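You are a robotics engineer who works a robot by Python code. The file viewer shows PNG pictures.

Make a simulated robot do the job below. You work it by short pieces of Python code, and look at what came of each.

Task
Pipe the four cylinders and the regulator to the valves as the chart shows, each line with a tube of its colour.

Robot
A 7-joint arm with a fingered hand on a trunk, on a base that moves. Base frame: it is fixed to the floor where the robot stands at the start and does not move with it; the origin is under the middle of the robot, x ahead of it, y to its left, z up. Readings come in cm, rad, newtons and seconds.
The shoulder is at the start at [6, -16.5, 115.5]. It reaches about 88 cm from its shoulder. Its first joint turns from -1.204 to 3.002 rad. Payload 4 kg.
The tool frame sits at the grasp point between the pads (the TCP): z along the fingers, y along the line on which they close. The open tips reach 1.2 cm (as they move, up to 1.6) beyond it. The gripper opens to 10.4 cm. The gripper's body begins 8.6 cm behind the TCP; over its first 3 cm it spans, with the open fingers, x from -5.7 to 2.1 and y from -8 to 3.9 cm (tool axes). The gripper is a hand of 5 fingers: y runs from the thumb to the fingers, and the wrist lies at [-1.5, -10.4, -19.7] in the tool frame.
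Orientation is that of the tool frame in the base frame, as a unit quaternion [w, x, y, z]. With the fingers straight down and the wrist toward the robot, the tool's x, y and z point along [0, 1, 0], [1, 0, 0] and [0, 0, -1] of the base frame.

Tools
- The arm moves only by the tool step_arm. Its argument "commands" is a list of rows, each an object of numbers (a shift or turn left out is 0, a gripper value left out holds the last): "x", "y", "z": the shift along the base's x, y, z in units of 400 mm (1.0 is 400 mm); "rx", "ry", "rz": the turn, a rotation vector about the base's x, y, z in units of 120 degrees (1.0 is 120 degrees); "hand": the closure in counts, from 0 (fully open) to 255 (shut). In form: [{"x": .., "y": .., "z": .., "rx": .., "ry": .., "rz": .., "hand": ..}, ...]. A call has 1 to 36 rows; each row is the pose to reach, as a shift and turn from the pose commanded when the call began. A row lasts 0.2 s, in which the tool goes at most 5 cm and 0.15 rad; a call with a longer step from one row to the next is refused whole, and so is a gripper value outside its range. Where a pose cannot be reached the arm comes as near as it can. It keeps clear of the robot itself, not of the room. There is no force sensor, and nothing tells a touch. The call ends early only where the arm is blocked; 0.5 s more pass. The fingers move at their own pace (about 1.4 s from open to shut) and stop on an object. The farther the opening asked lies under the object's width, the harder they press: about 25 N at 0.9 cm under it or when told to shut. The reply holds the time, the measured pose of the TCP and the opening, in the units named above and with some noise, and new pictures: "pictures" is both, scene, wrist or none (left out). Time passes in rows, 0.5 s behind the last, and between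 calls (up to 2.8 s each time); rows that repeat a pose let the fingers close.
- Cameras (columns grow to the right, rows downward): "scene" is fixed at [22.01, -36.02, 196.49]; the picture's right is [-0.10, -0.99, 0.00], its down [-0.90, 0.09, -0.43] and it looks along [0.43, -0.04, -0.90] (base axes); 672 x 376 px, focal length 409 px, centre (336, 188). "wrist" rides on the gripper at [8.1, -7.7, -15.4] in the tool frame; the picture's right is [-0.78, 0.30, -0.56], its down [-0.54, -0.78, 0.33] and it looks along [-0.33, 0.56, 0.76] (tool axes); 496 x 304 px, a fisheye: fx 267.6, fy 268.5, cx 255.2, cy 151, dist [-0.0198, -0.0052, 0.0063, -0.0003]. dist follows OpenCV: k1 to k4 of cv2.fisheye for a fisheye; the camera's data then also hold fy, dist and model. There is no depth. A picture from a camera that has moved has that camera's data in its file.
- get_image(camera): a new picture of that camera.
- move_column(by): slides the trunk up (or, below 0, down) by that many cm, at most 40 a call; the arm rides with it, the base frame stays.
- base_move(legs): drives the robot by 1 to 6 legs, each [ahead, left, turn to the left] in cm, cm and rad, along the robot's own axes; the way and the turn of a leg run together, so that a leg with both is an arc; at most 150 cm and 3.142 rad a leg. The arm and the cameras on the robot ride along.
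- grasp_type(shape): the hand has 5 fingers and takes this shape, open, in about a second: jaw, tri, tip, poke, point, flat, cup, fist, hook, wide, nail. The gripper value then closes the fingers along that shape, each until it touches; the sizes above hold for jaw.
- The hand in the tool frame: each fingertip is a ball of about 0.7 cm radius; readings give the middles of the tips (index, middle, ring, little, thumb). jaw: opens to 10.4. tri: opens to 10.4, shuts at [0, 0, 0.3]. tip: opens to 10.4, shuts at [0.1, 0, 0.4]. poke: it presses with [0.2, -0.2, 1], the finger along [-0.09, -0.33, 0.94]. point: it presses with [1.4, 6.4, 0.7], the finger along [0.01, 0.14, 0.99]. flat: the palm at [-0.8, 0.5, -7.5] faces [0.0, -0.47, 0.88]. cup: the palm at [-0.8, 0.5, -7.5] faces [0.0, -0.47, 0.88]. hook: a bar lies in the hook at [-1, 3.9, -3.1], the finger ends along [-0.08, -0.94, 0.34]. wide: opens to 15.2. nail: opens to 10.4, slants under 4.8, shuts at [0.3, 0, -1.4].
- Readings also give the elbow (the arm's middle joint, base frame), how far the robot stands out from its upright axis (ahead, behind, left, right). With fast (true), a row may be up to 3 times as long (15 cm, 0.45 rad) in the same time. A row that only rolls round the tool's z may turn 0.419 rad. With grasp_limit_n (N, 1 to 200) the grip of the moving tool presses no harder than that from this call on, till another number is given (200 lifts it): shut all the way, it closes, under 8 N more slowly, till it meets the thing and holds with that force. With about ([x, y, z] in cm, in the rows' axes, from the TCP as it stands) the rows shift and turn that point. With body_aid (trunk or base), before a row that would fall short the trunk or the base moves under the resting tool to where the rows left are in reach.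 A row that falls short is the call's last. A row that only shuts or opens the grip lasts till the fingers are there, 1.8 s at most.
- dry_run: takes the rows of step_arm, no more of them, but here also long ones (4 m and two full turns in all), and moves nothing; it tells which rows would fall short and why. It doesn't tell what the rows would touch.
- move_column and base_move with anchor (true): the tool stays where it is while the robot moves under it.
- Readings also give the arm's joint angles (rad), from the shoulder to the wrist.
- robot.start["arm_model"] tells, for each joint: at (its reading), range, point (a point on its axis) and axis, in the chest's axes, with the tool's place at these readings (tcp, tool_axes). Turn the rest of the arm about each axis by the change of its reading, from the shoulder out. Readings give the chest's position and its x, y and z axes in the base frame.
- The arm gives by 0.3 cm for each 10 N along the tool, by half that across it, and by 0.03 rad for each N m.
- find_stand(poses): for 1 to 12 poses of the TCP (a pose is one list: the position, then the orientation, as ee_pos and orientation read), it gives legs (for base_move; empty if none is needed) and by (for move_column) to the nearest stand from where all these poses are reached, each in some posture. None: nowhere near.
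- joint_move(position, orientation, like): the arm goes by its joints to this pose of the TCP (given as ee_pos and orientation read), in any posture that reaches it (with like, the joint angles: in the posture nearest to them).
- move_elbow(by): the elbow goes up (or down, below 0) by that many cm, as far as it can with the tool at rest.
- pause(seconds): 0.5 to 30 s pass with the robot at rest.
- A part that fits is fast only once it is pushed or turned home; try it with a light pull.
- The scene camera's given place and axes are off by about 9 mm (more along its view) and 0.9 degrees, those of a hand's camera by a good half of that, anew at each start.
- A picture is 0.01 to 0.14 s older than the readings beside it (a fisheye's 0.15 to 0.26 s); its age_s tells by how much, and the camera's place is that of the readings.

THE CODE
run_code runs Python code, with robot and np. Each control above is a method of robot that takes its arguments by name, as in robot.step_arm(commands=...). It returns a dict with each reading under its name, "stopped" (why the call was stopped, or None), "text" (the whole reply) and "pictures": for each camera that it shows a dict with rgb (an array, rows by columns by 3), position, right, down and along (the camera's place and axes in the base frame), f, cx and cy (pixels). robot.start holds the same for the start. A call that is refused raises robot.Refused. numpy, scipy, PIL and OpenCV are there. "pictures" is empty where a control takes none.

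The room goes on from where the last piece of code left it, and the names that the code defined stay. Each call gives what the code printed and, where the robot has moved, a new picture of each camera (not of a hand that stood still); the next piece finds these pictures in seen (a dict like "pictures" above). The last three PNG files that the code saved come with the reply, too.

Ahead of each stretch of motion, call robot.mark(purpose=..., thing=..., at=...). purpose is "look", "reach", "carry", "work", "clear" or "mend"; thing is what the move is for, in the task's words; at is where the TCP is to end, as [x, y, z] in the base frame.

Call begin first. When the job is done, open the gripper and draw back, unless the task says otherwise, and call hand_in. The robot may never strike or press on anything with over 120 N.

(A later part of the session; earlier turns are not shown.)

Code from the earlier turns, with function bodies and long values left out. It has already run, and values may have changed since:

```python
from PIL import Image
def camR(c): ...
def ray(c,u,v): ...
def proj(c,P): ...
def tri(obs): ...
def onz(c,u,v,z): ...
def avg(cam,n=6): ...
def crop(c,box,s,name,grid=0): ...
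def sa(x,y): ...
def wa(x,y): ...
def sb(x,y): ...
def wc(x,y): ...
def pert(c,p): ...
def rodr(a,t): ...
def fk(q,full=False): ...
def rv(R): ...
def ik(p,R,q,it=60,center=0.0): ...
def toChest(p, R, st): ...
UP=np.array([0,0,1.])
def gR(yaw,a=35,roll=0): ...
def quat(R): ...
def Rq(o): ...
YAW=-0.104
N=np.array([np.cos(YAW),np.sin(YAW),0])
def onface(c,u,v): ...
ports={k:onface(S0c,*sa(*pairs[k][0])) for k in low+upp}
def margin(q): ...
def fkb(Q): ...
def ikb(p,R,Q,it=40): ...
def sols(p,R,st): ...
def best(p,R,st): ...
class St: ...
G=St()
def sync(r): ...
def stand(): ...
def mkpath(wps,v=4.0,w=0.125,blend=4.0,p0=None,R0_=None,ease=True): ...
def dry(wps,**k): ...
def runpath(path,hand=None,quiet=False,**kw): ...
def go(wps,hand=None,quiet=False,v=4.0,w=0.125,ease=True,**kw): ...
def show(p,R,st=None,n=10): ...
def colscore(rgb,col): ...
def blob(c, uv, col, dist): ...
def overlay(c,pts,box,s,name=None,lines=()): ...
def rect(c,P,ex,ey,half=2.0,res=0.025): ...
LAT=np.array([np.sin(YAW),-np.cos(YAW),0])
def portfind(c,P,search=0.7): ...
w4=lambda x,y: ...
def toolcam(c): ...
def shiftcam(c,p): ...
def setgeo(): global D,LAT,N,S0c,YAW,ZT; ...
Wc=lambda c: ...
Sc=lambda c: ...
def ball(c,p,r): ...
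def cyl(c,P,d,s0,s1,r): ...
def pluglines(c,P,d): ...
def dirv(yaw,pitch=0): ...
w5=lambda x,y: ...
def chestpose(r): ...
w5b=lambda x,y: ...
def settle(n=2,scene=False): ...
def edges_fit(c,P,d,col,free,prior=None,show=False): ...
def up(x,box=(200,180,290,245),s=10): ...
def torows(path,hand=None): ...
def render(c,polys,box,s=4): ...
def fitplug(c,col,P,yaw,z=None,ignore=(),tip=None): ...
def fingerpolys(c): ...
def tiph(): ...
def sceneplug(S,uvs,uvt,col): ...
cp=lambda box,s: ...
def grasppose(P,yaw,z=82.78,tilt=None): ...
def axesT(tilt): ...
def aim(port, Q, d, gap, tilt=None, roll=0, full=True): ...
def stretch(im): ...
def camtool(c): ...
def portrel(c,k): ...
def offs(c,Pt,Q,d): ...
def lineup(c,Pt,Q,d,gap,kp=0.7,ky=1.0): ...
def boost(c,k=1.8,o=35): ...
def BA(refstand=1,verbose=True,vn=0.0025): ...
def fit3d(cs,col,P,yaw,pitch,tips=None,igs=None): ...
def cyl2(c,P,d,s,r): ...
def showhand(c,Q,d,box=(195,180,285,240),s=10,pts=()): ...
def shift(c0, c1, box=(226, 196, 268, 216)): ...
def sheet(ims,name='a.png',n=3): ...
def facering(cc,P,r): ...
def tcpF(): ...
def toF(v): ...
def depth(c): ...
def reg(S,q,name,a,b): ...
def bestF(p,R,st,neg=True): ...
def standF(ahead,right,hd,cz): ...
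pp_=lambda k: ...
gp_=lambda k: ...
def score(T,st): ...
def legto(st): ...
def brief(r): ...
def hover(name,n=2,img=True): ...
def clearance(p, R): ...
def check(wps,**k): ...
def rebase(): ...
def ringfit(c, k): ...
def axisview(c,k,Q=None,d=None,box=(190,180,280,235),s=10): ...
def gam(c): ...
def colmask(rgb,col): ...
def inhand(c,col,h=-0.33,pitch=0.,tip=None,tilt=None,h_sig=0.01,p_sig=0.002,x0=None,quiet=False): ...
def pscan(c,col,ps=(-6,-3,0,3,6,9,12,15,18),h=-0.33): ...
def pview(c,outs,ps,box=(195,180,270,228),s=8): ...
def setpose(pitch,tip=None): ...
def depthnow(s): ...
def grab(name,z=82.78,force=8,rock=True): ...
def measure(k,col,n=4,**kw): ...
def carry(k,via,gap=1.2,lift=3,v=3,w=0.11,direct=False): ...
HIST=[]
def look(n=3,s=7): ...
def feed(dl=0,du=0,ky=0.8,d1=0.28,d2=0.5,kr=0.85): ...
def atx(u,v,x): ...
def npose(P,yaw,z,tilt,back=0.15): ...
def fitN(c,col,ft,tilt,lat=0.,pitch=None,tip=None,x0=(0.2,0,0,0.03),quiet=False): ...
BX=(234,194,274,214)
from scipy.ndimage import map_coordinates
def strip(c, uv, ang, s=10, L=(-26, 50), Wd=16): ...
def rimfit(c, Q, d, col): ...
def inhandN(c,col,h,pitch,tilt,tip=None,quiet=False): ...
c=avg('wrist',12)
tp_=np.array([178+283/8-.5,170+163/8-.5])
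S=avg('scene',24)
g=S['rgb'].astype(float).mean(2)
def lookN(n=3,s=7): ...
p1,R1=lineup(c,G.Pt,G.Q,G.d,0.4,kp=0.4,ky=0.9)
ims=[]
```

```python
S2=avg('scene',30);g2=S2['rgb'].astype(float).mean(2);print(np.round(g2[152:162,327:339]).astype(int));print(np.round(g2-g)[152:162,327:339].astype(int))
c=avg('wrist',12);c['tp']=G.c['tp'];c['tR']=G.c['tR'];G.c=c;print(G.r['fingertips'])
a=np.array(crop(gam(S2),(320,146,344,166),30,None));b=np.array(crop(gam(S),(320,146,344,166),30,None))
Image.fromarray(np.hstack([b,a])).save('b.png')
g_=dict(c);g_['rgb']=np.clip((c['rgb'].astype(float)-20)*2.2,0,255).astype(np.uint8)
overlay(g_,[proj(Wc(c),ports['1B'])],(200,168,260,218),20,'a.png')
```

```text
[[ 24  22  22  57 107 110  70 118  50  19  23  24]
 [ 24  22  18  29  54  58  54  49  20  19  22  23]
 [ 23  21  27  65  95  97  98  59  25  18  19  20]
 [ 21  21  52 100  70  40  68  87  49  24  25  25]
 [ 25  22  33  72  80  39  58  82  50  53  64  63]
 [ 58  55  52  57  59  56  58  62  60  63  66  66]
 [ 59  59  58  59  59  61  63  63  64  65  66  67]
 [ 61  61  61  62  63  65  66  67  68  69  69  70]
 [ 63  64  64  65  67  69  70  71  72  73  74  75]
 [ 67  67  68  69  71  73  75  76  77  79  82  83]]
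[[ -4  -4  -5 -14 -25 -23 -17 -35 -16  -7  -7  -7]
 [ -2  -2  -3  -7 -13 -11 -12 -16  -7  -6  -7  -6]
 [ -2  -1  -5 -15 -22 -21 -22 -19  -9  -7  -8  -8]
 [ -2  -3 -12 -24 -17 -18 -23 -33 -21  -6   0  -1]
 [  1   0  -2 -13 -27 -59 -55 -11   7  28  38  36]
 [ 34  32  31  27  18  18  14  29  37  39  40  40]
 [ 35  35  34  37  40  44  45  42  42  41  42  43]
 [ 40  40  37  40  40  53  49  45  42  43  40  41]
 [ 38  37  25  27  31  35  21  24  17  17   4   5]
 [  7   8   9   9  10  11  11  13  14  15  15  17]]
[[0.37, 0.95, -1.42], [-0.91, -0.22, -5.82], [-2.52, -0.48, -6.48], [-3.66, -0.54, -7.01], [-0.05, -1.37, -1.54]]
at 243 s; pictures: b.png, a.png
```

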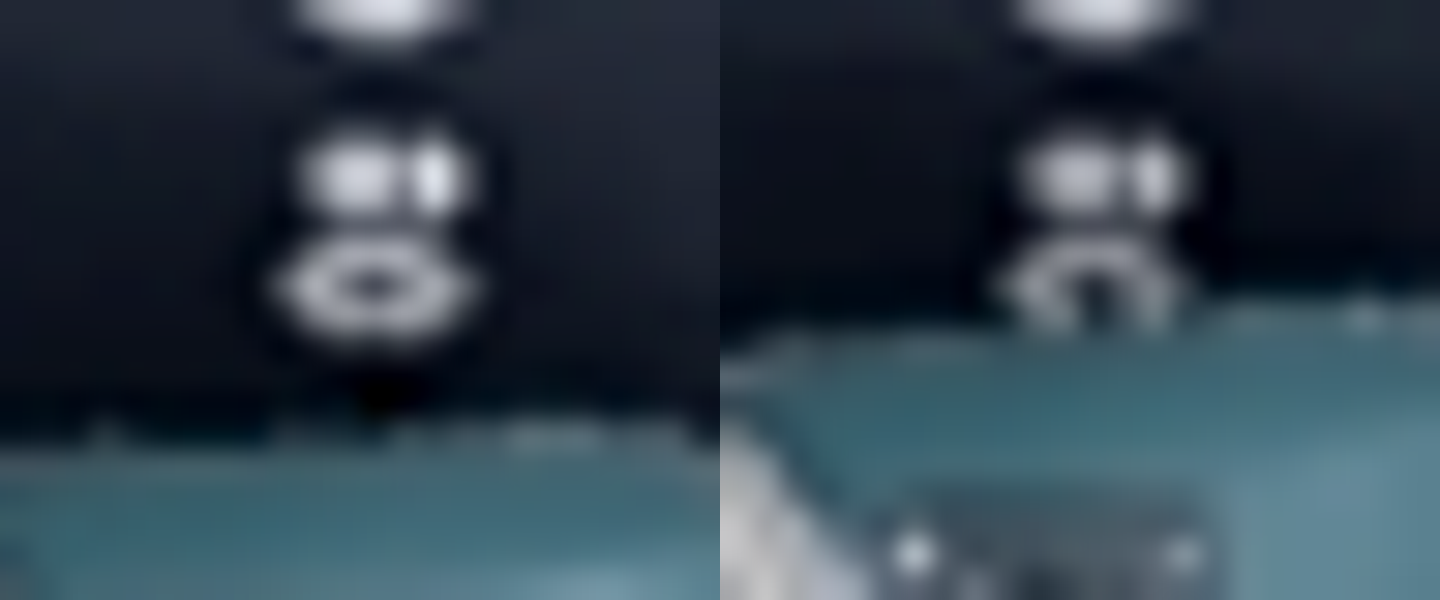

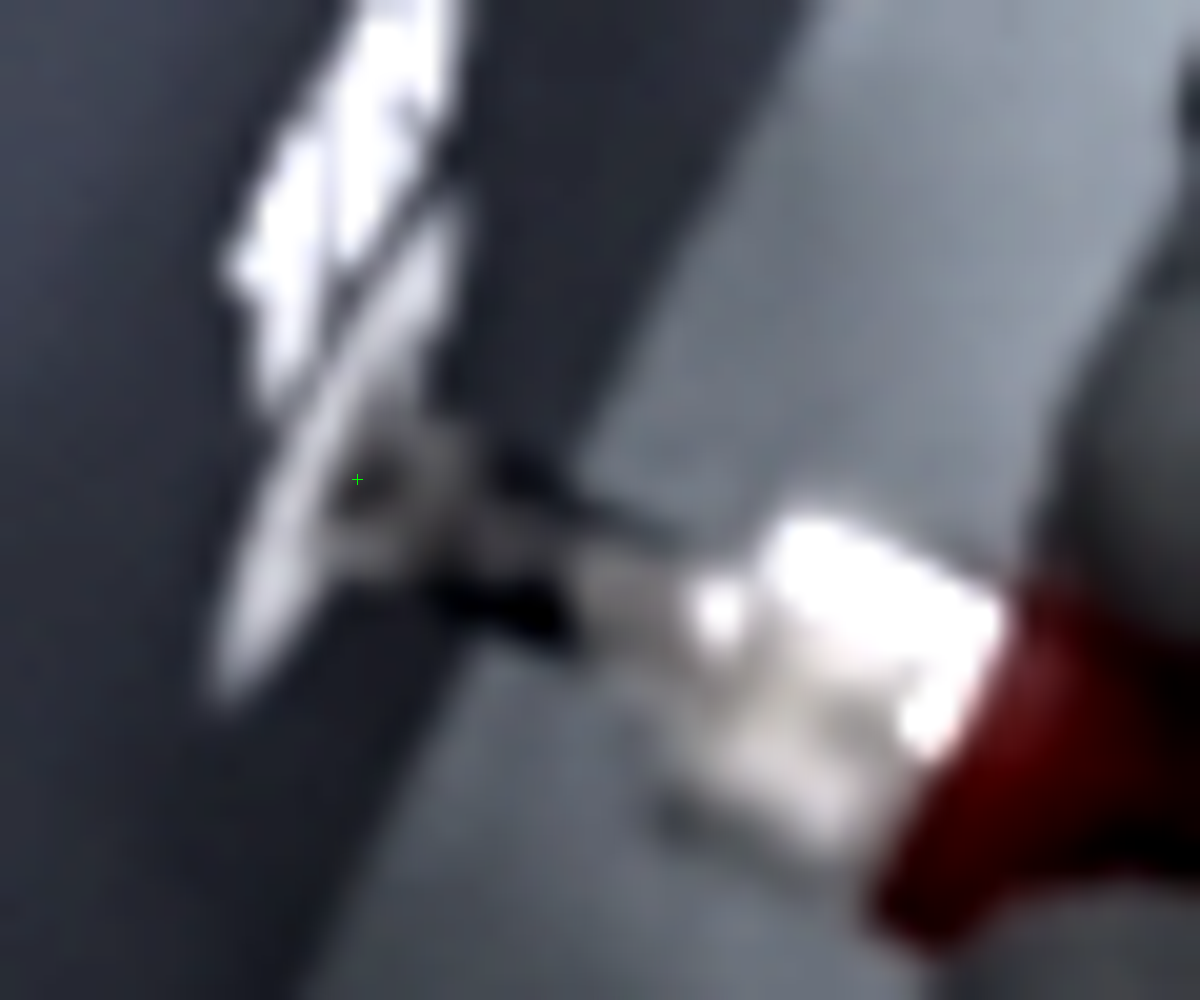

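```python
p0=G.p.copy()
go([(p0-0.45*N,G.R,0.5),(p0-0.45*N+0.32*UP-0.08*LAT,G.R,0.4)],quiet=True,ease=False)
ims=[lookN()];print(G.r['fingertips'])
sB=G.s.copy()
go([(G.p+0.5*N,G.R)],v=0.25,quiet=True,ease=False);ims.append(lookN())
sheet(ims,n=2)
```

```text
gap 0.55 err [-0.1  -0.15 -0.07] shift [3.57 0.2  1.38] tcpF [-2.72  0.19 -1.2 ] depth -0.24
[[0.37, 0.93, -1.34], [-0.9, -0.19, -5.8], [-2.51, -0.38, -6.52], [-3.66, -0.54, -7.01], [0.28, -1.41, -1.54]]
gap 0.61 err [-0.07 -0.01 -0.05] shift [4.11 0.28 1.47] tcpF [-2.19  0.33 -1.18] depth 0.24
at 247 s; pictures: scene, wrist, a.png
```

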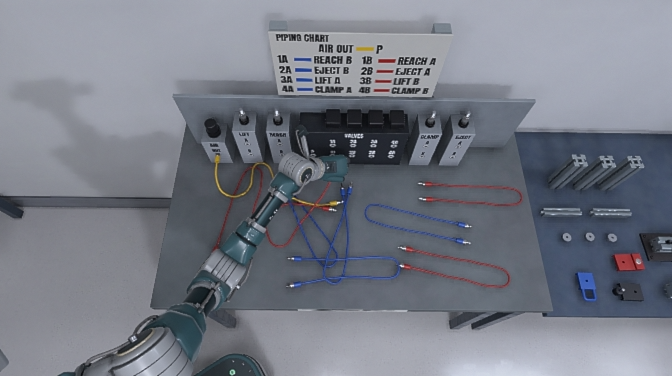

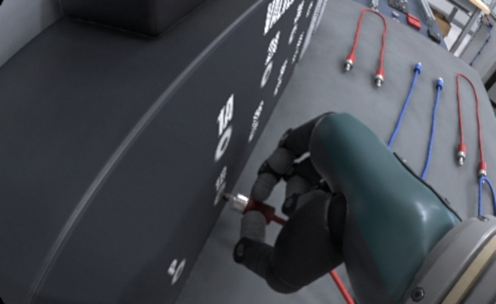

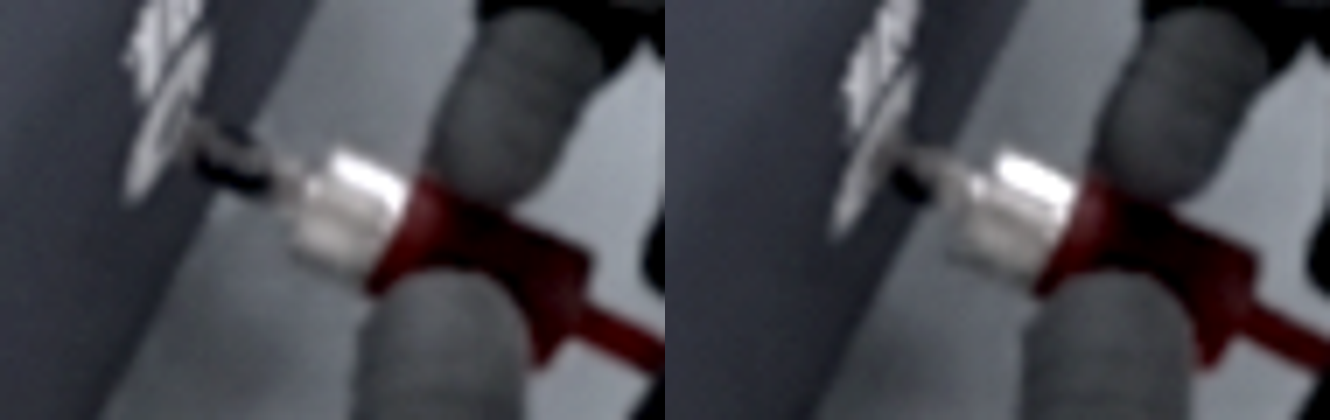

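```python
ims=[];s0=G.s.copy()
for st in(0.4,0.4,0.4):
    go([(G.p+st*N,G.R)],v=0.25,quiet=True,ease=False);ims.append(lookN());ds=G.s-s0
    if abs(ds[0])>3 or abs(ds[1])>2.5 or abs(ds[2])>7 or G.e[0]<-0.6:break
print(G.r['fingertips'])
sheet(ims,n=2)
```

```text
gap 0.63 err [-0.28  0.09 -0.11] shift [ 5.36 -0.35  2.02] tcpF [-2.    0.43 -1.24] depth 0.35
gap 0.63 err [-0.22  0.05  0.13] shift [12.78  3.62 27.38] tcpF [-1.54  0.4  -1.  ] depth 0.27
[[0.46, 1.01, -1.24], [-0.94, -0.11, -5.88], [-2.51, -0.38, -6.52], [-3.66, -0.54, -7.01], [0.09, -1.32, -1.5]]
at 253 s; pictures: scene, wrist, a.png
```

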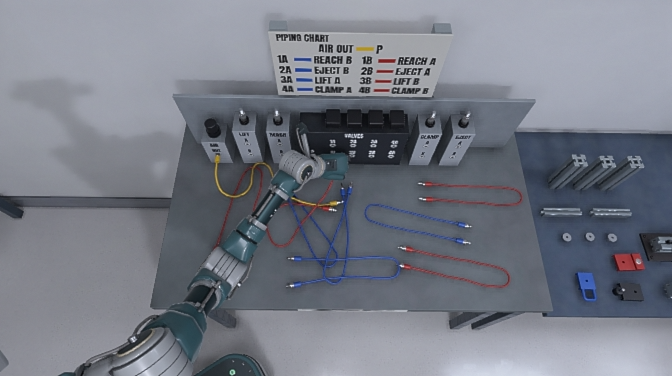

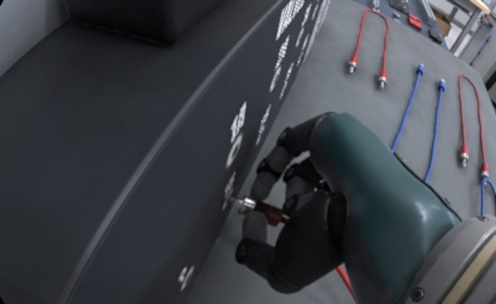

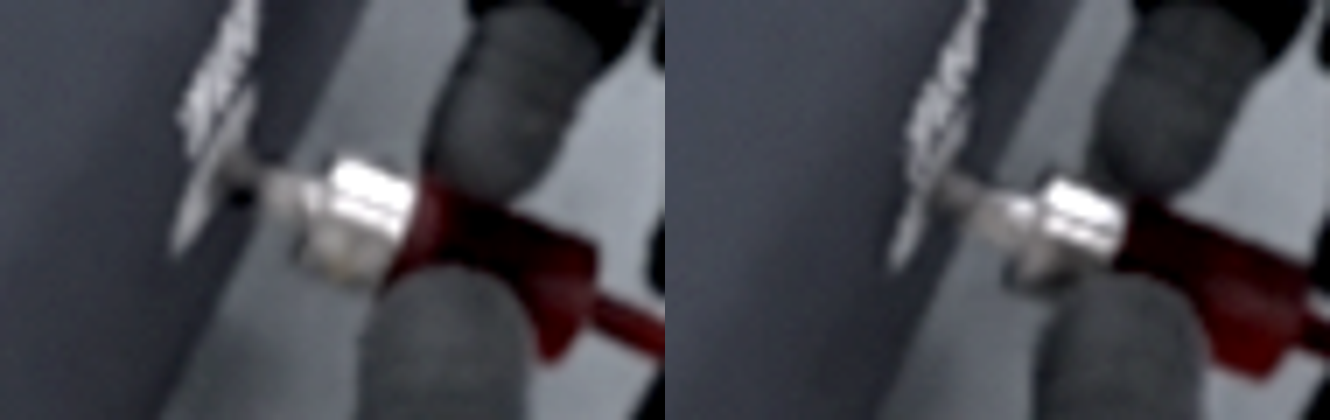

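```python
c=avg('wrist',16);c['tp']=G.c['tp'];c['tR']=G.c['tR'];G.c=c
g_=dict(c);g_['rgb']=(255*np.clip((c['rgb'].astype(float)-8)/200,0,1)**0.6).astype(np.uint8)
cc=Wc(c);ims=[]
def inport(k,dep,yaw,pit):
    d=np.cos(pit)*(np.cos(yaw)*N+np.sin(yaw)*LAT)+np.sin(pit)*UP
    return ports[k]+dep*N-3.07*d,d
for yw_,pt_ in((0,0),(0,-12),(6,-12),(-6,-12)):
    Q,d=inport('1B',0.3,np.radians(yw_),np.radians(pt_));ims.append(np.array(overlay(g_,[proj(cc,ports['1B'])],(215,175,295,235),10,None,pluglines(cc,Q,d))))
ims[2]=np.array(crop(g_,(215,175,295,235),10,None))
sheet(ims,n=2)
ft=np.array(G.r['fingertips'])
for i in(0,4):
    p=c['tp']+c['tR']@ft[i]-ports['1B'];print(np.array([N,LAT,UP])@p)
```

```text
[-1.61  1.41  0.31]
[-2.25 -0.87  0.37]
at 253 s; pictures: a.png
```

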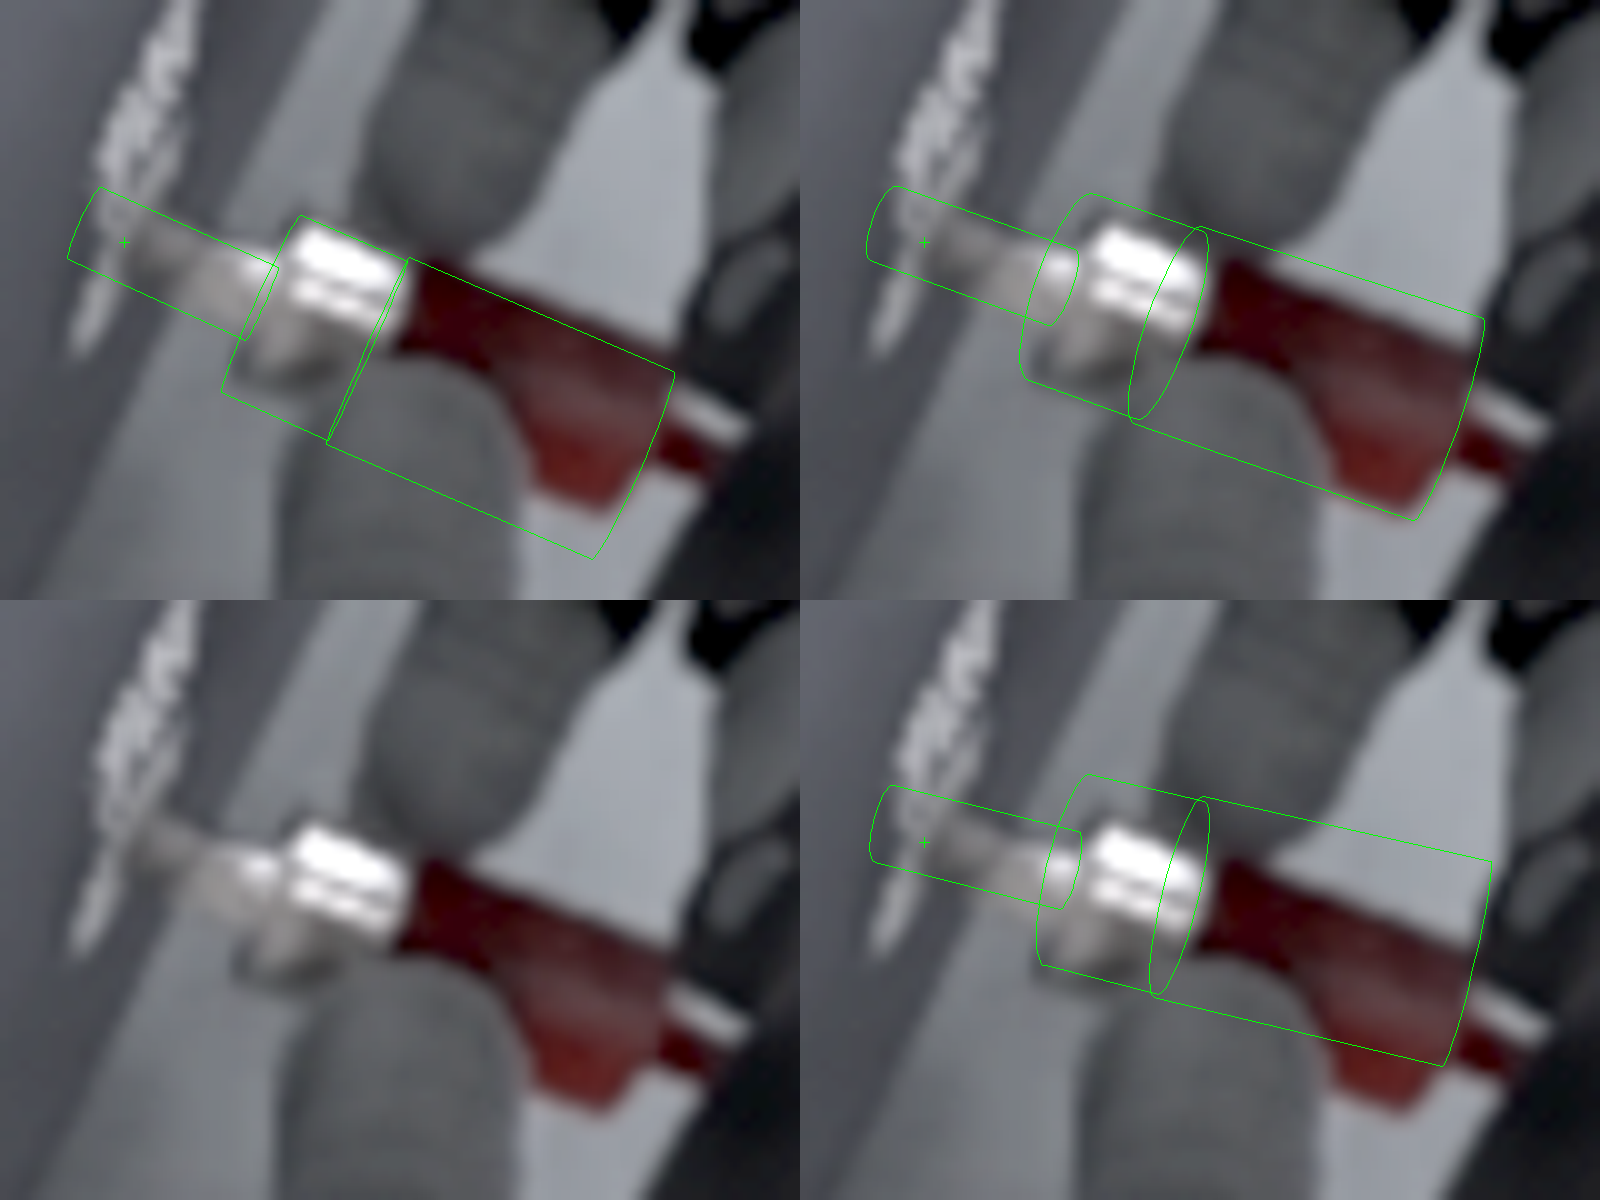

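```python
print([(round(t,1)) for t,_,_ in HIST[-7:]])
ims=[]
for (t,cc_,r),uv,an in zip(HIST[-6:],[(254,209),(259,211),(257.5,210),(258,210),(259,210),(266,213)],[24,24,24,24,24,22]):
    if cc_ is HIST[-1][1]:cc_=c
    im,u,v=strip(cc_,uv,np.radians(an),s=9,L=(-26,56),Wd=15)
    ims.append(np.clip(255*np.clip((im-8)/210,0,1)**0.6,0,255).astype(np.uint8))
    ft=np.array(r['fingertips']);print(round(t,1),[np.round(np.array([N,LAT,UP])@(np.array(r['ee_pos'])+Rq(r['orientation'])@ft[i]-ports['1B']),2) for i in(0,4)])
sheet(ims,n=2)
```

```text
[208.7, 239.4, 241.8, 244.2, 245.8, 250.5, 253.1]
239.4 [array([-3.11,  1.49, -0.02]), array([-3.25, -0.94, -0.03])]
241.8 [array([-2.56,  1.41, -0.04]), array([-3.19, -0.87, -0.12])]
244.2 [array([-2.92,  1.14,  0.16]), array([-3.3 , -1.17,  0.3 ])]
245.8 [array([-2.39,  1.28,  0.18]), array([-2.77, -1.03,  0.32])]
250.5 [array([-2.1 ,  1.42,  0.09]), array([-2.51, -0.76,  0.24])]
253.1 [array([-1.61,  1.41,  0.31]), array([-2.25, -0.87,  0.37])]
at 253 s; pictures: a.png
```

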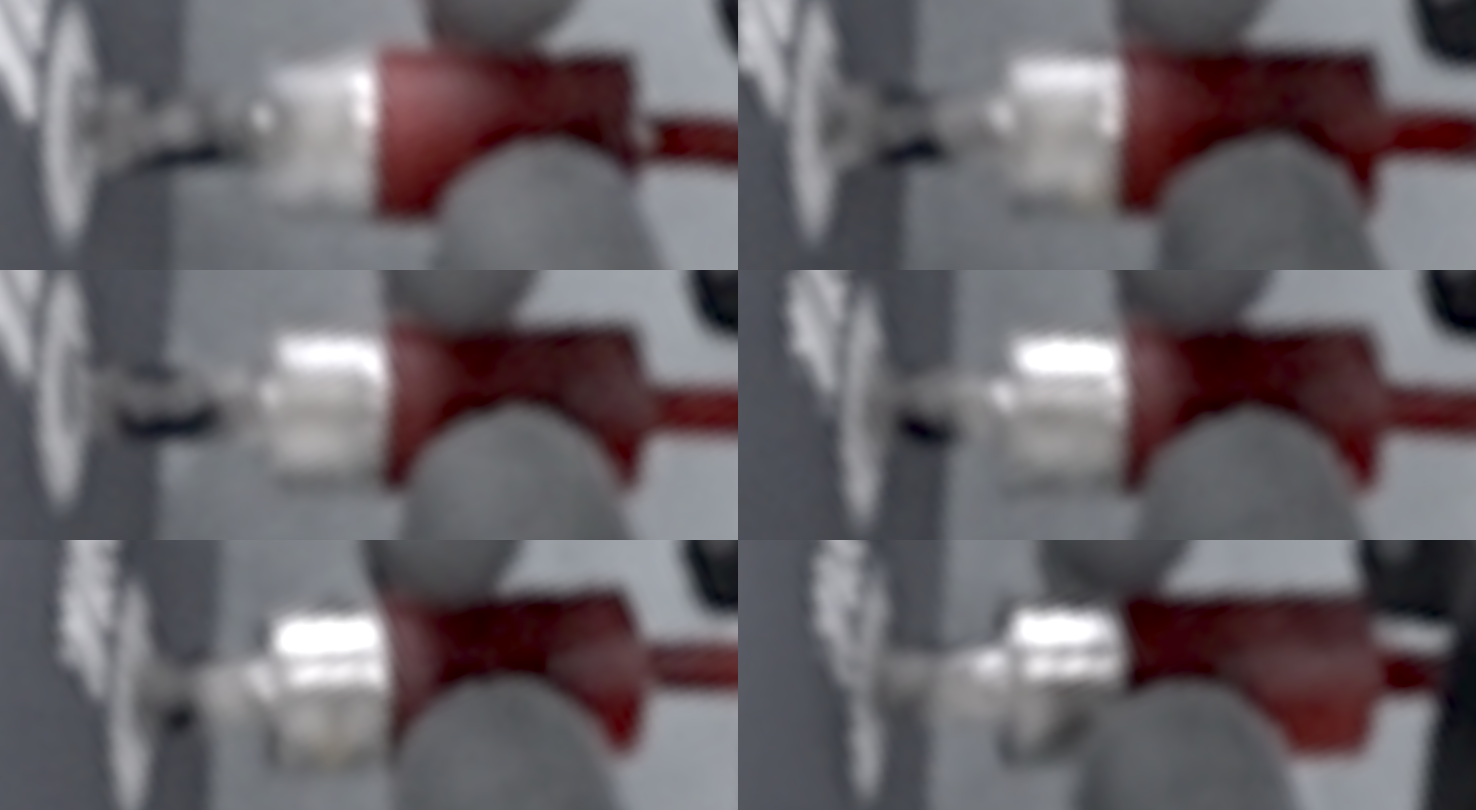

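```python
def seen_depth(c):
    # distance of the sleeve's front rim from the face, read along the port's axis
    cc=Wc(c);k=ports[G.k];s=np.arange(0.3,3.2,0.02);los=k-cc['position'];los/=np.linalg.norm(los);side=np.cross(los,N);side/=np.linalg.norm(side)
    if side[2]<0:side=-side
    sc=colscore(c['rgb'],G.col)/(c['rgb'].astype(float).mean(2)+12);prof=0
    for o in(0.1,0.25,0.4):
        uv=proj(cc,k-s[:,None]*N+o*side);prof=prof+map_coordinates(sc,[uv[:,1],uv[:,0]],order=1)
    j=np.argmax(prof>0.5*(np.percentile(prof,85)+np.percentile(prof,10)));return round(2.1-s[j],2)
print([seen_depth(h[1]) for h in HIST[-6:]])
BX=(250,196,284,222);G.c0=G.c
G.r=robot.step_arm(commands=torows([(G.p,G.R)]*2,[255]*2),grasp_limit_n=24)
p0=G.p.copy()-0.1*LAT
path=[(p0+0.22*(np.cos(a)*UP-np.sin(a)*LAT)+0.15*N*a/6.28,G.R) for a in np.linspace(0,2*np.pi,8)]+[(p0+0.15*N,G.R)]
runpath(path,quiet=True)
im=lookN();print(seen_depth(G.c),G.r['fingertips']);crop(gam(G.c),(205,170,300,235),12,'a.png')
```

```text
[np.float64(-0.06), np.float64(-0.16), np.float64(-0.3), np.float64(0.14), np.float64(0.24), np.float64(0.14)]
gap 0.41 err [-0.26  0.04  0.1 ] shift [-0.6   2.81  7.25] tcpF [-1.43  0.29 -1.03] depth 1.34
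0.38 [[0.43, 0.94, -1.27], [-0.77, -0.15, -5.92], [-2.51, -0.38, -6.52], [-3.66, -0.54, -7.01], [0.28, -1.37, -1.33]]
at 257 s; pictures: scene, wrist, a.png
```

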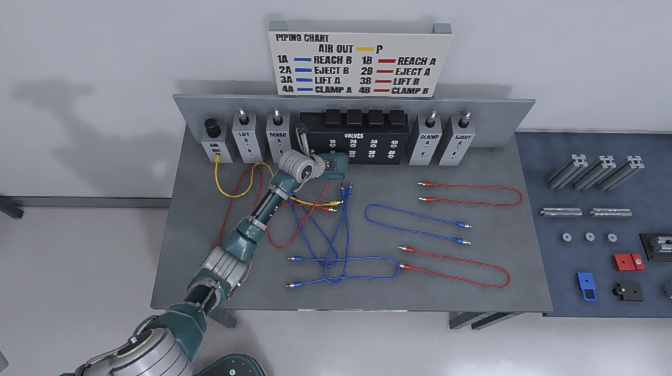

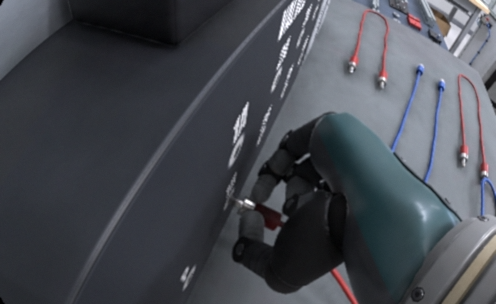

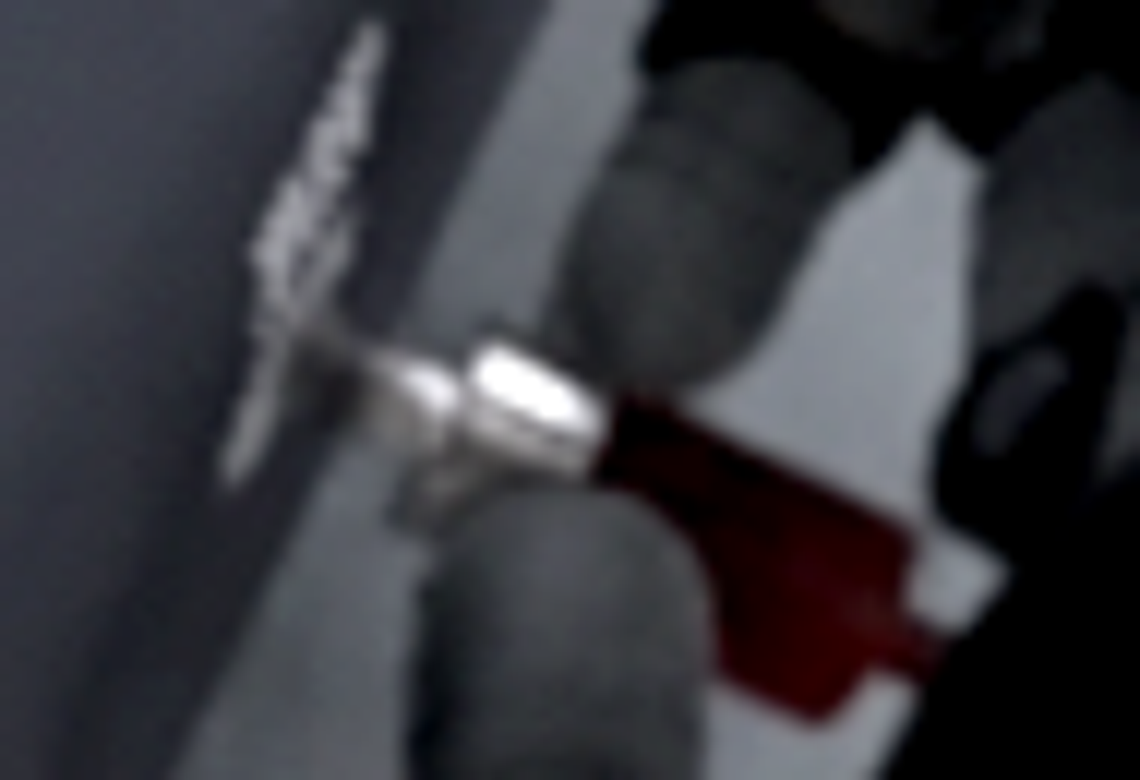

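```python
G.c0=G.c
go([(G.p+0.38*UP-0.1*LAT,G.R)],v=0.15,quiet=True,ease=False)
ims=[lookN()];print(seen_depth(G.c),G.r['fingertips'])
go([(G.p+0.3*N,G.R)],v=0.2,quiet=True,ease=False)
ims.append(lookN());print(seen_depth(G.c),G.r['fingertips'])
sheet([np.array(crop(gam(h[1]),(210,175,295,235),9,None)) for h in HIST[-3:]],n=2)
```

```text
gap 0.37 err [-0.1  0.1  0. ] shift [-0.5  -0.52 -1.61] tcpF [-1.27  0.24 -0.75] depth 1.5
0.3 [[0.43, 0.94, -1.27], [-0.77, -0.15, -5.92], [-2.51, -0.38, -6.52], [-3.66, -0.54, -7.01], [0.28, -1.37, -1.33]]
gap 0.37 err [-0.22  0.22 -0.08] shift [-0.74 -1.14 -4.13] tcpF [-1.09  0.36 -0.83] depth 1.69
0.34 [[0.43, 0.94, -1.27], [-0.77, -0.15, -5.92], [-2.51, -0.38, -6.52], [-3.66, -0.54, -7.01], [0.28, -1.37, -1.33]]
at 260 s; pictures: scene, wrist, a.png
```

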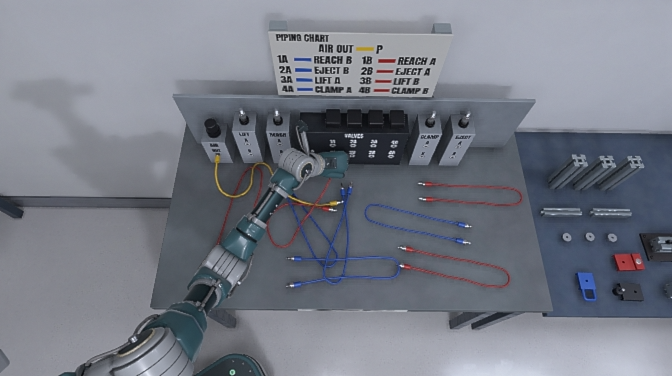

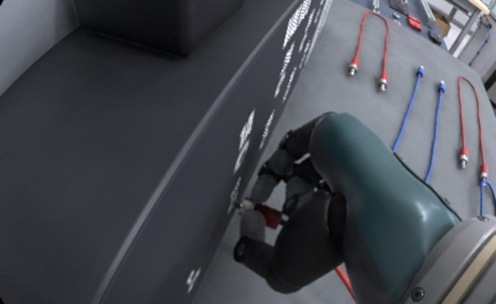

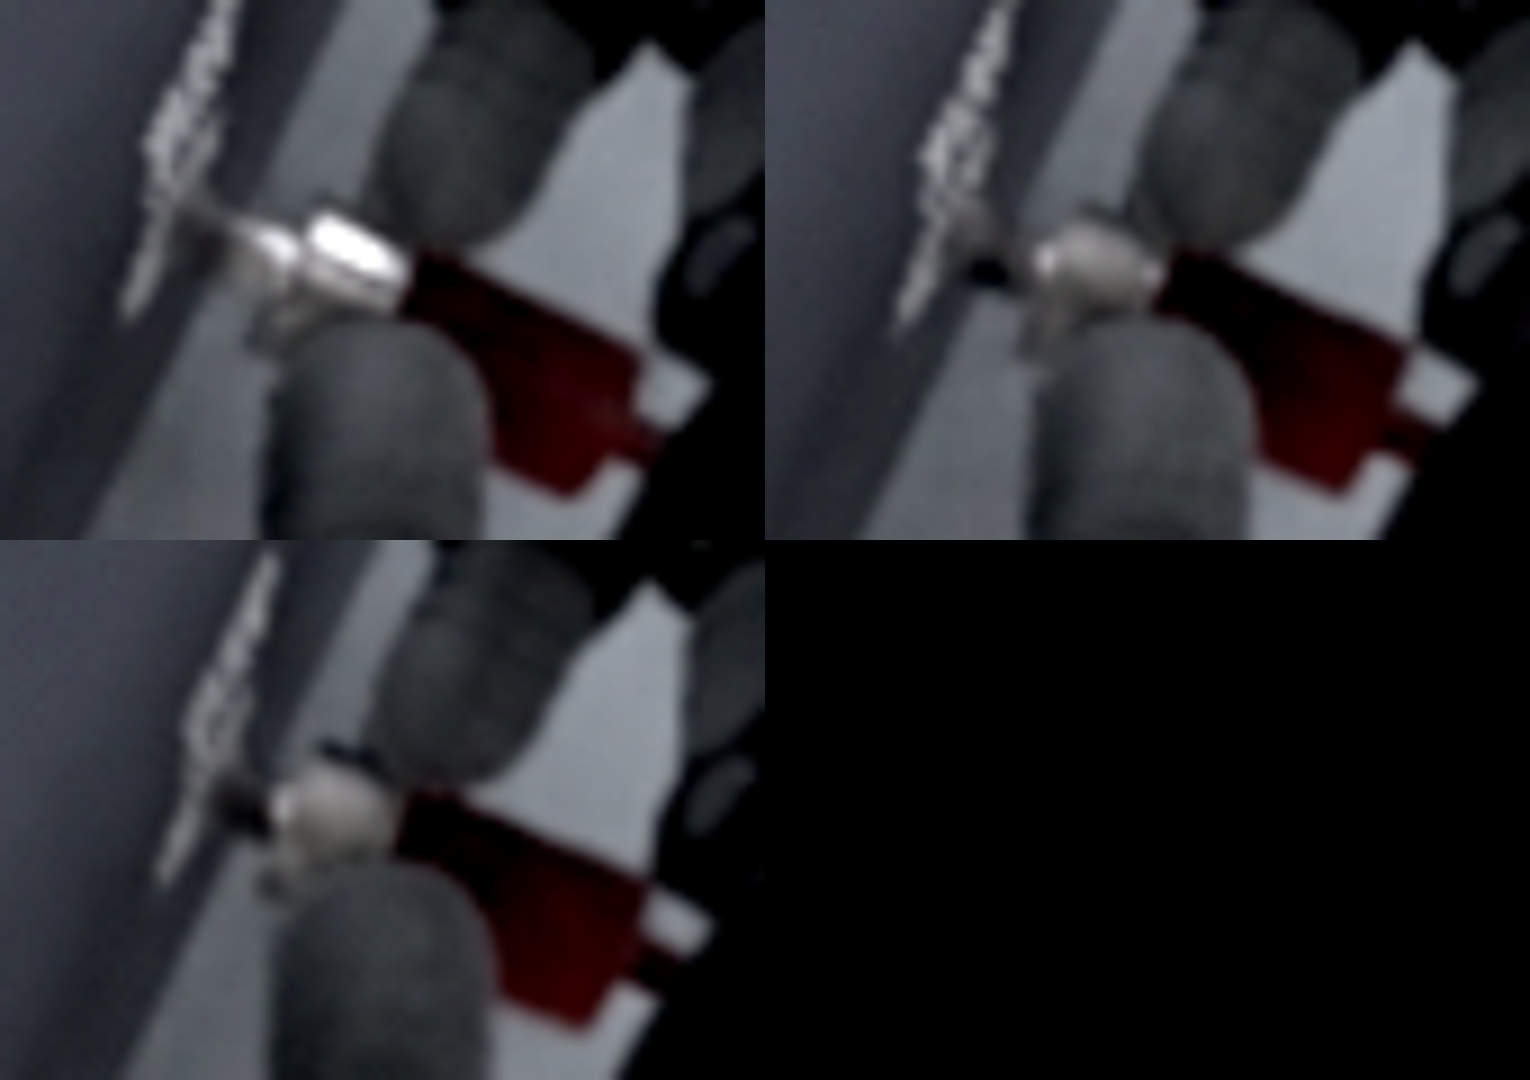

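```python
go([(G.p+0.35*N+0.06*UP-0.05*LAT,G.R)],v=0.2,quiet=True,ease=False)
ims=[lookN(6)];print(G.r['fingertips'])
c=G.c;g_=dict(c);g_['rgb']=(255*np.clip((c['rgb'].astype(float)-8)/170,0,1)**0.6).astype(np.uint8);cc=Wc(c)
ims=[np.array(overlay(g_,[proj(cc,ports['1B'])],(215,175,295,235),10,None,pluglines(cc,*inport('1B',dp,0,0)))) for dp in(0.9,)]+[np.array(crop(g_,(215,175,295,235),10,None))]
sheet(ims,n=2)
```

```text
gap 0.27 err [-0.49  0.2   0.11] shift [ 0.65 -1.19 -5.83] tcpF [-1.01  0.29 -0.58] depth 1.68
[[0.39, 0.92, -1.13], [-0.77, -0.15, -5.92], [-2.51, -0.38, -6.52], [-3.66, -0.54, -7.01], [0.23, -1.34, -1.37]]
at 262 s; pictures: scene, wrist, a.png
```

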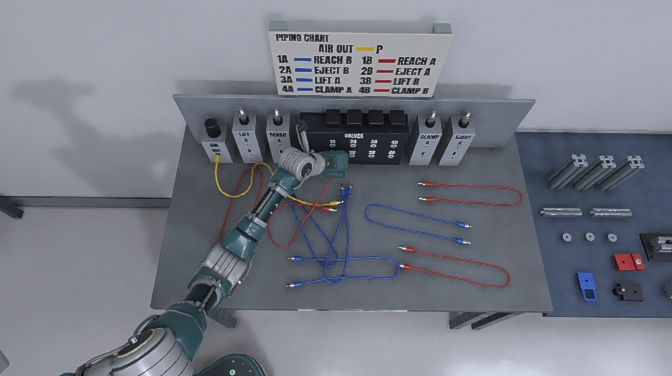

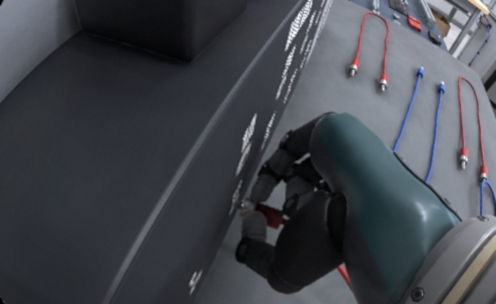

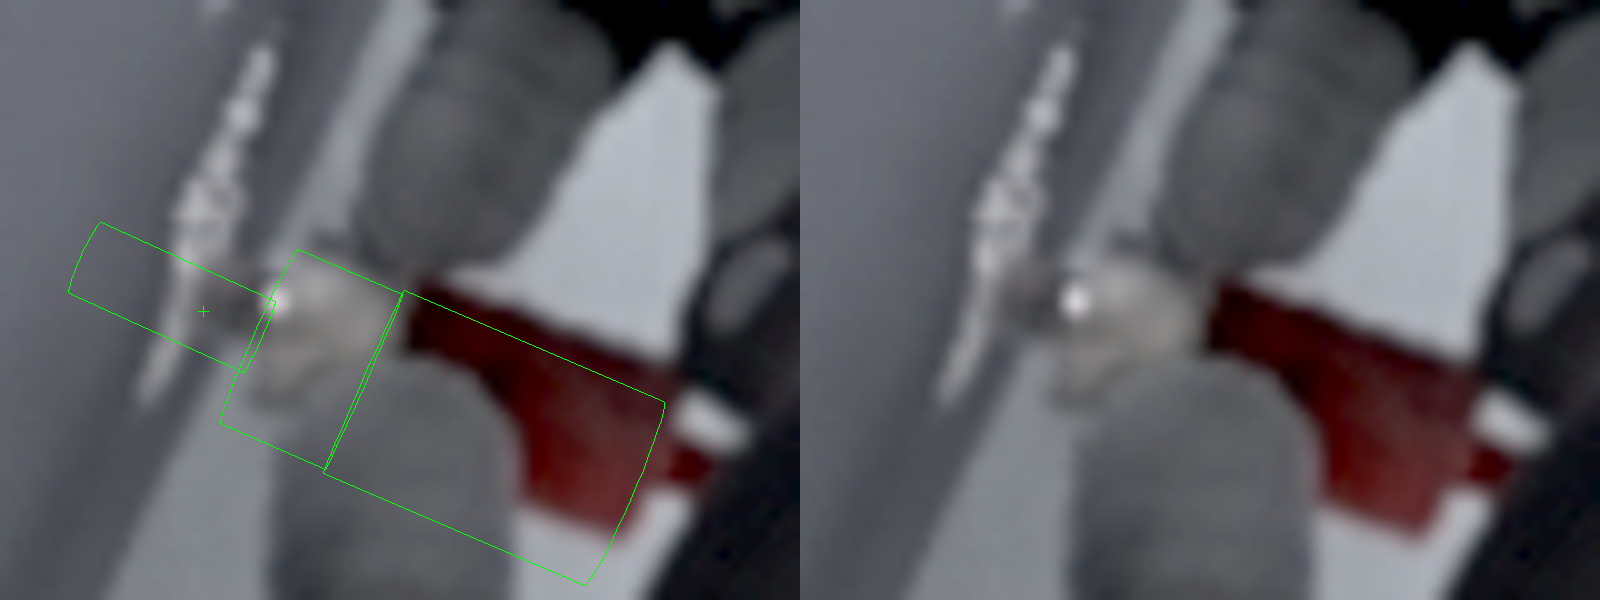

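```python
def portview(c,dp,box=(215,175,295,235),s=10):
    g_=dict(c);g_['rgb']=(255*np.clip((c['rgb'].astype(float)-8)/170,0,1)**0.6).astype(np.uint8);cc=Wc(c)
    return [np.array(overlay(g_,[proj(cc,ports[G.k])],box,s,None,pluglines(cc,*inport(G.k,dp,0,0)))),np.array(crop(g_,box,s,None))]
go([(G.p-0.22*LAT-0.04*UP,G.R)],v=0.1,quiet=True,ease=False)
lookN(6);print(G.r['fingertips']);sheet(portview(G.c,0.9),n=2)
```

```text
gap 0.25 err [-0.46  0.38  0.15] shift [ 0.94 -1.33 -5.45] tcpF [-0.98  0.25 -0.58] depth 1.68
[[0.39, 0.92, -1.13], [-0.77, -0.15, -5.92], [-2.51, -0.38, -6.52], [-3.66, -0.54, -7.01], [0.23, -1.34, -1.37]]
at 263 s; pictures: scene, wrist, a.png
```

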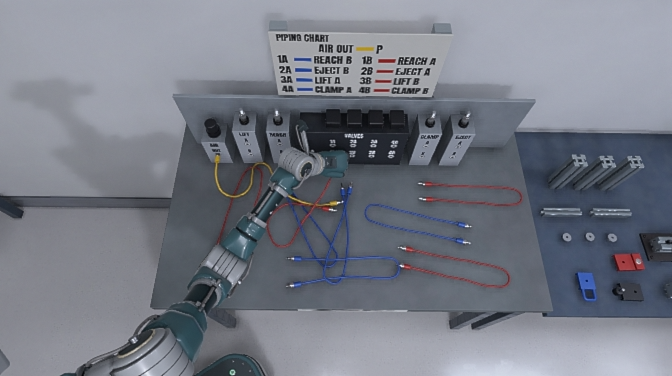

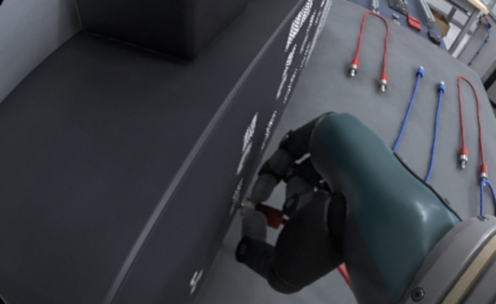

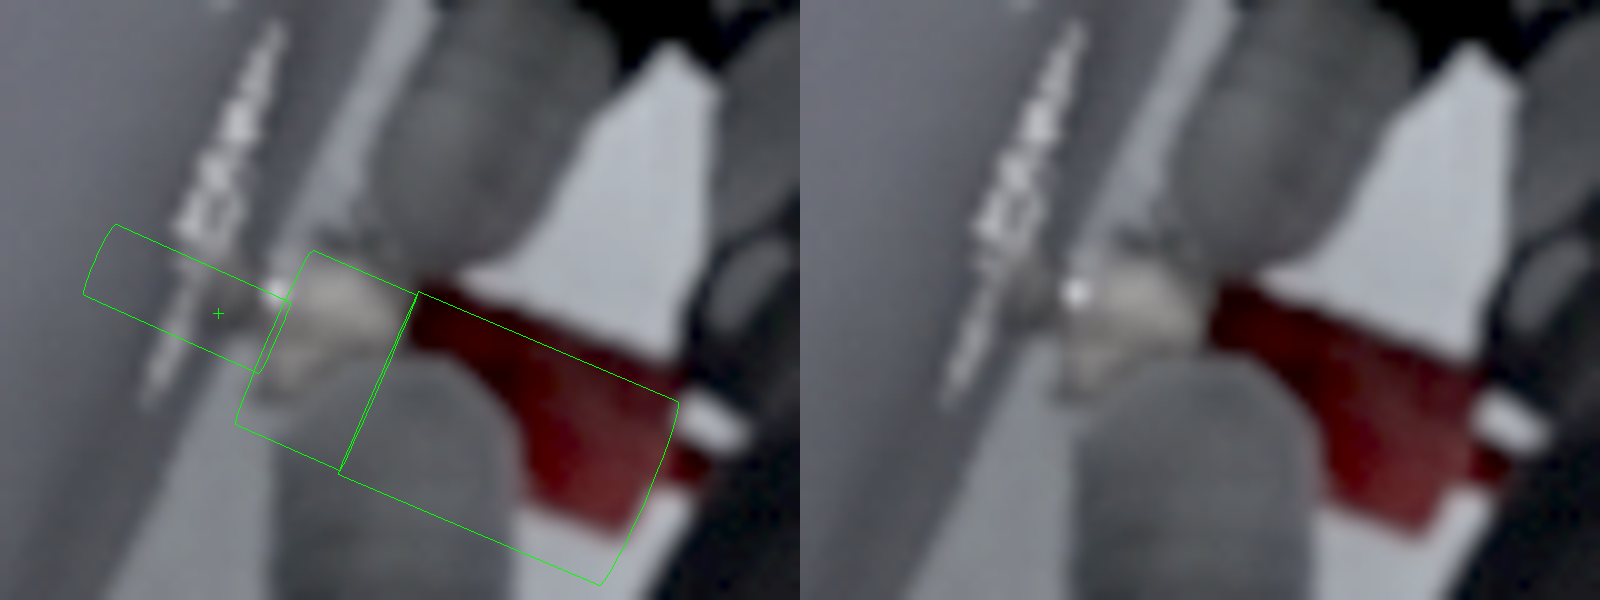

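```python
B=np.array([N,LAT,UP])
print('rot err now',B@rv(Rq(G.r['orientation'])@G.R.T))
for t,cc_,r in HIST[-11:]:
    print(round(t,1),B@(np.array(r['ee_pos'])-ports['1B']),np.round(B@rv(Rq(r['orientation'])@G.R.T),3),np.round(B@rv(camtool(cc_)@G.R.T),3),B@(Wc(cc_)['position']-ports['1B']),r['joint angles'])
rs=[robot.get_image(camera='scene') for i in range(6)];print([k for k in rs[0]])
S=avg('scene',12);crop(gam(S),(280,115,370,195),13,'a.png')
```

```text
rot err now [-0.    0.   -0.01]
239.4 [-2.76  0.43 -1.32] [-0.  0. -0.] [-0.  0. -0.] [-3.37 -6.69 16.45] [0.534, 0.346, 1.115, 1.304, -0.595, -1.08, 1.047]
241.8 [-2.33  0.43 -1.47] [-0.  0. -0.] [-0.   -0.   -0.01] [-3.   -6.76 16.53] [0.545, 0.354, 1.11, 1.278, -0.604, -1.073, 1.058]
244.2 [-2.72  0.19 -1.2 ] [-0.  0. -0.] [-0.    0.   -0.01] [-3.27 -6.77 16.67] [0.541, 0.346, 1.112, 1.306, -0.6, -1.086, 1.049]
245.8 [-2.19  0.33 -1.18] [-0.  0. -0.] [-0.  0. -0.] [-2.81 -6.83 16.82] [0.552, 0.358, 1.107, 1.281, -0.607, -1.079, 1.056]
250.5 [-2.    0.43 -1.24] [-0.   -0.   -0.01] [-0.   -0.   -0.01] [-2.57 -6.74 16.72] [0.557, 0.365, 1.105, 1.265, -0.614, -1.075, 1.065]
253.1 [-1.54  0.4  -1.  ] [-0.  0. -0.] [-0.    0.   -0.01] [-2.24 -6.69 16.8 ] [0.564, 0.374, 1.1, 1.244, -0.618, -1.068, 1.072]
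256.7 [-1.43  0.29 -1.03] [-0.    0.   -0.01] [-0.01  0.   -0.01] [-2.   -6.8  16.75] [0.569, 0.374, 1.098, 1.239, -0.627, -1.068, 1.077]
258.3 [-1.27  0.24 -0.75] [-0.    0.   -0.01] [-0.01 -0.   -0.01] [-2.03 -6.79 17.22] [0.572, 0.372, 1.094, 1.251, -0.627, -1.079, 1.072]
259.6 [-1.09  0.36 -0.83] [-0.    0.   -0.01] [-0.   -0.   -0.01] [-1.64 -6.76 17.18] [0.578, 0.377, 1.093, 1.237, -0.63, -1.073, 1.077]
261.5 [-1.01  0.29 -0.58] [-0.01  0.   -0.01] [-0.01  0.   -0.01] [-1.56 -6.68 17.2 ] [0.583, 0.382, 1.089, 1.227, -0.635, -1.072, 1.082]
262.9 [-0.98  0.25 -0.58] [-0.    0.   -0.01] [-0.01  0.   -0.01] [-1.48 -6.73 17.21] [0.585, 0.38, 1.087, 1.227, -0.641, -1.072, 1.087]
['stopped', 'text', 'taken', 'pictures']
at 263 s; pictures: a.png
```

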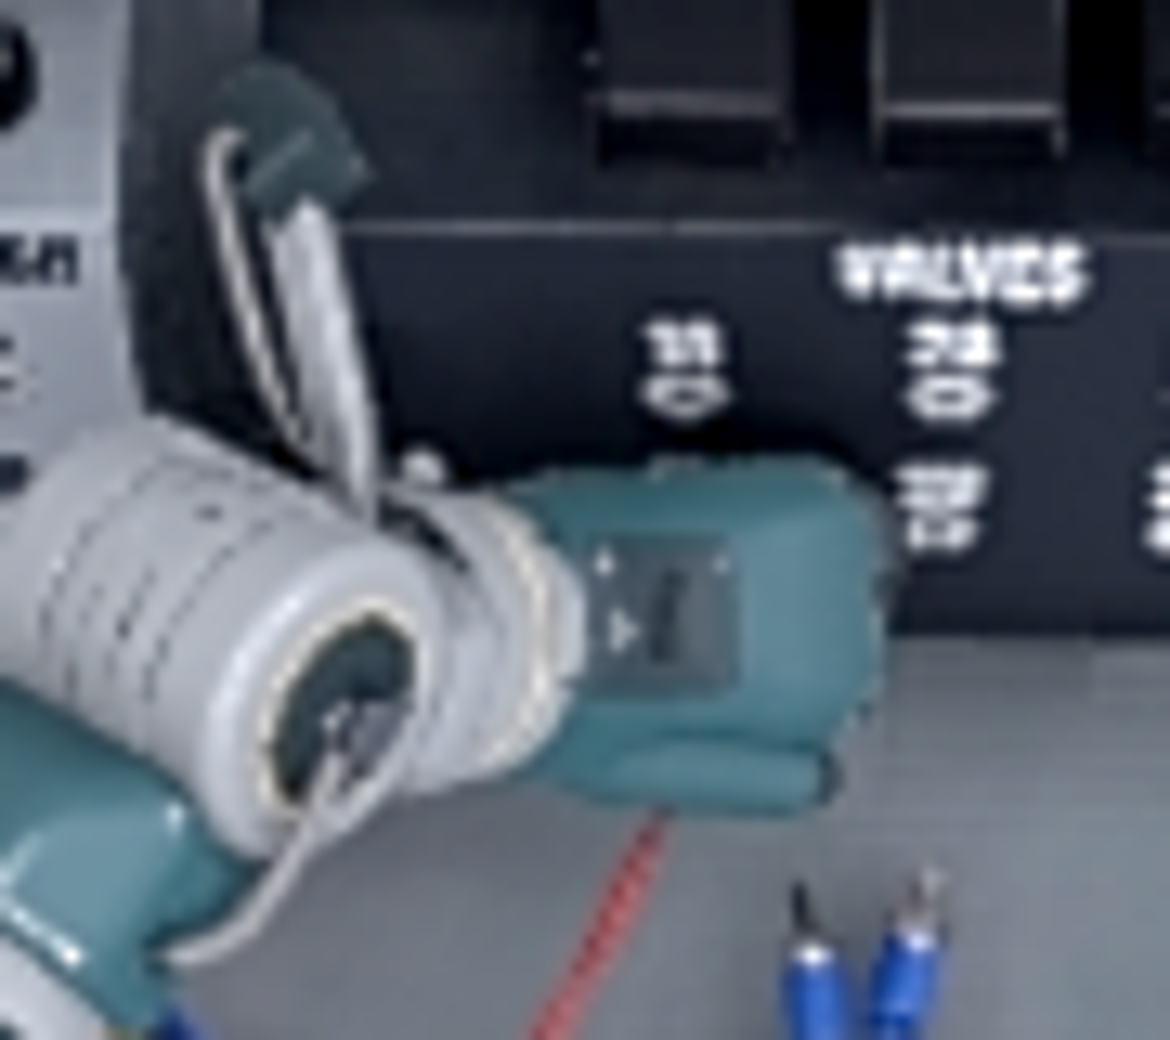

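```python
pu=toF([-1.0,0.18,-0.7])
robot.mark(purpose='reach',thing='red tube plug in port 1B (new grip on the sleeve)',at=toF([-2.1,0.15,-1.35]).tolist())
path=[(G.p+(pu-G.p)*0.5,G.R),(pu,G.R),(pu,G.R)]
runpath(path,hand=[255,255,198],quiet=True)
R1=gR(YAW,29);pr=toF([-2.55,-0.02,0.05])-R1@np.array([0.25,-0.15,-1.4])
print(B@(pr-ports['1B']))
go([(pr,R1)],v=0.8,w=0.05,quiet=True)
lookN(6);print(G.r['fingertips']);sheet(portview(G.c,0.75,(200,165,295,240),8),n=2)
```

```text
[-2.09  0.13 -1.3 ]
gap 2.38 err [ 0.07 -0.08  0.04] shift [9. 9. 9.] tcpF [-2.02  0.05 -1.26] depth 0.07
[[0.19, 1.88, -1.33], [-0.74, -0.4, -4.84], [-2.46, -0.63, -5.59], [-3.62, -0.95, -6.19], [0.25, -1.94, -1.47]]
at 267 s; pictures: scene, wrist, a.png
```

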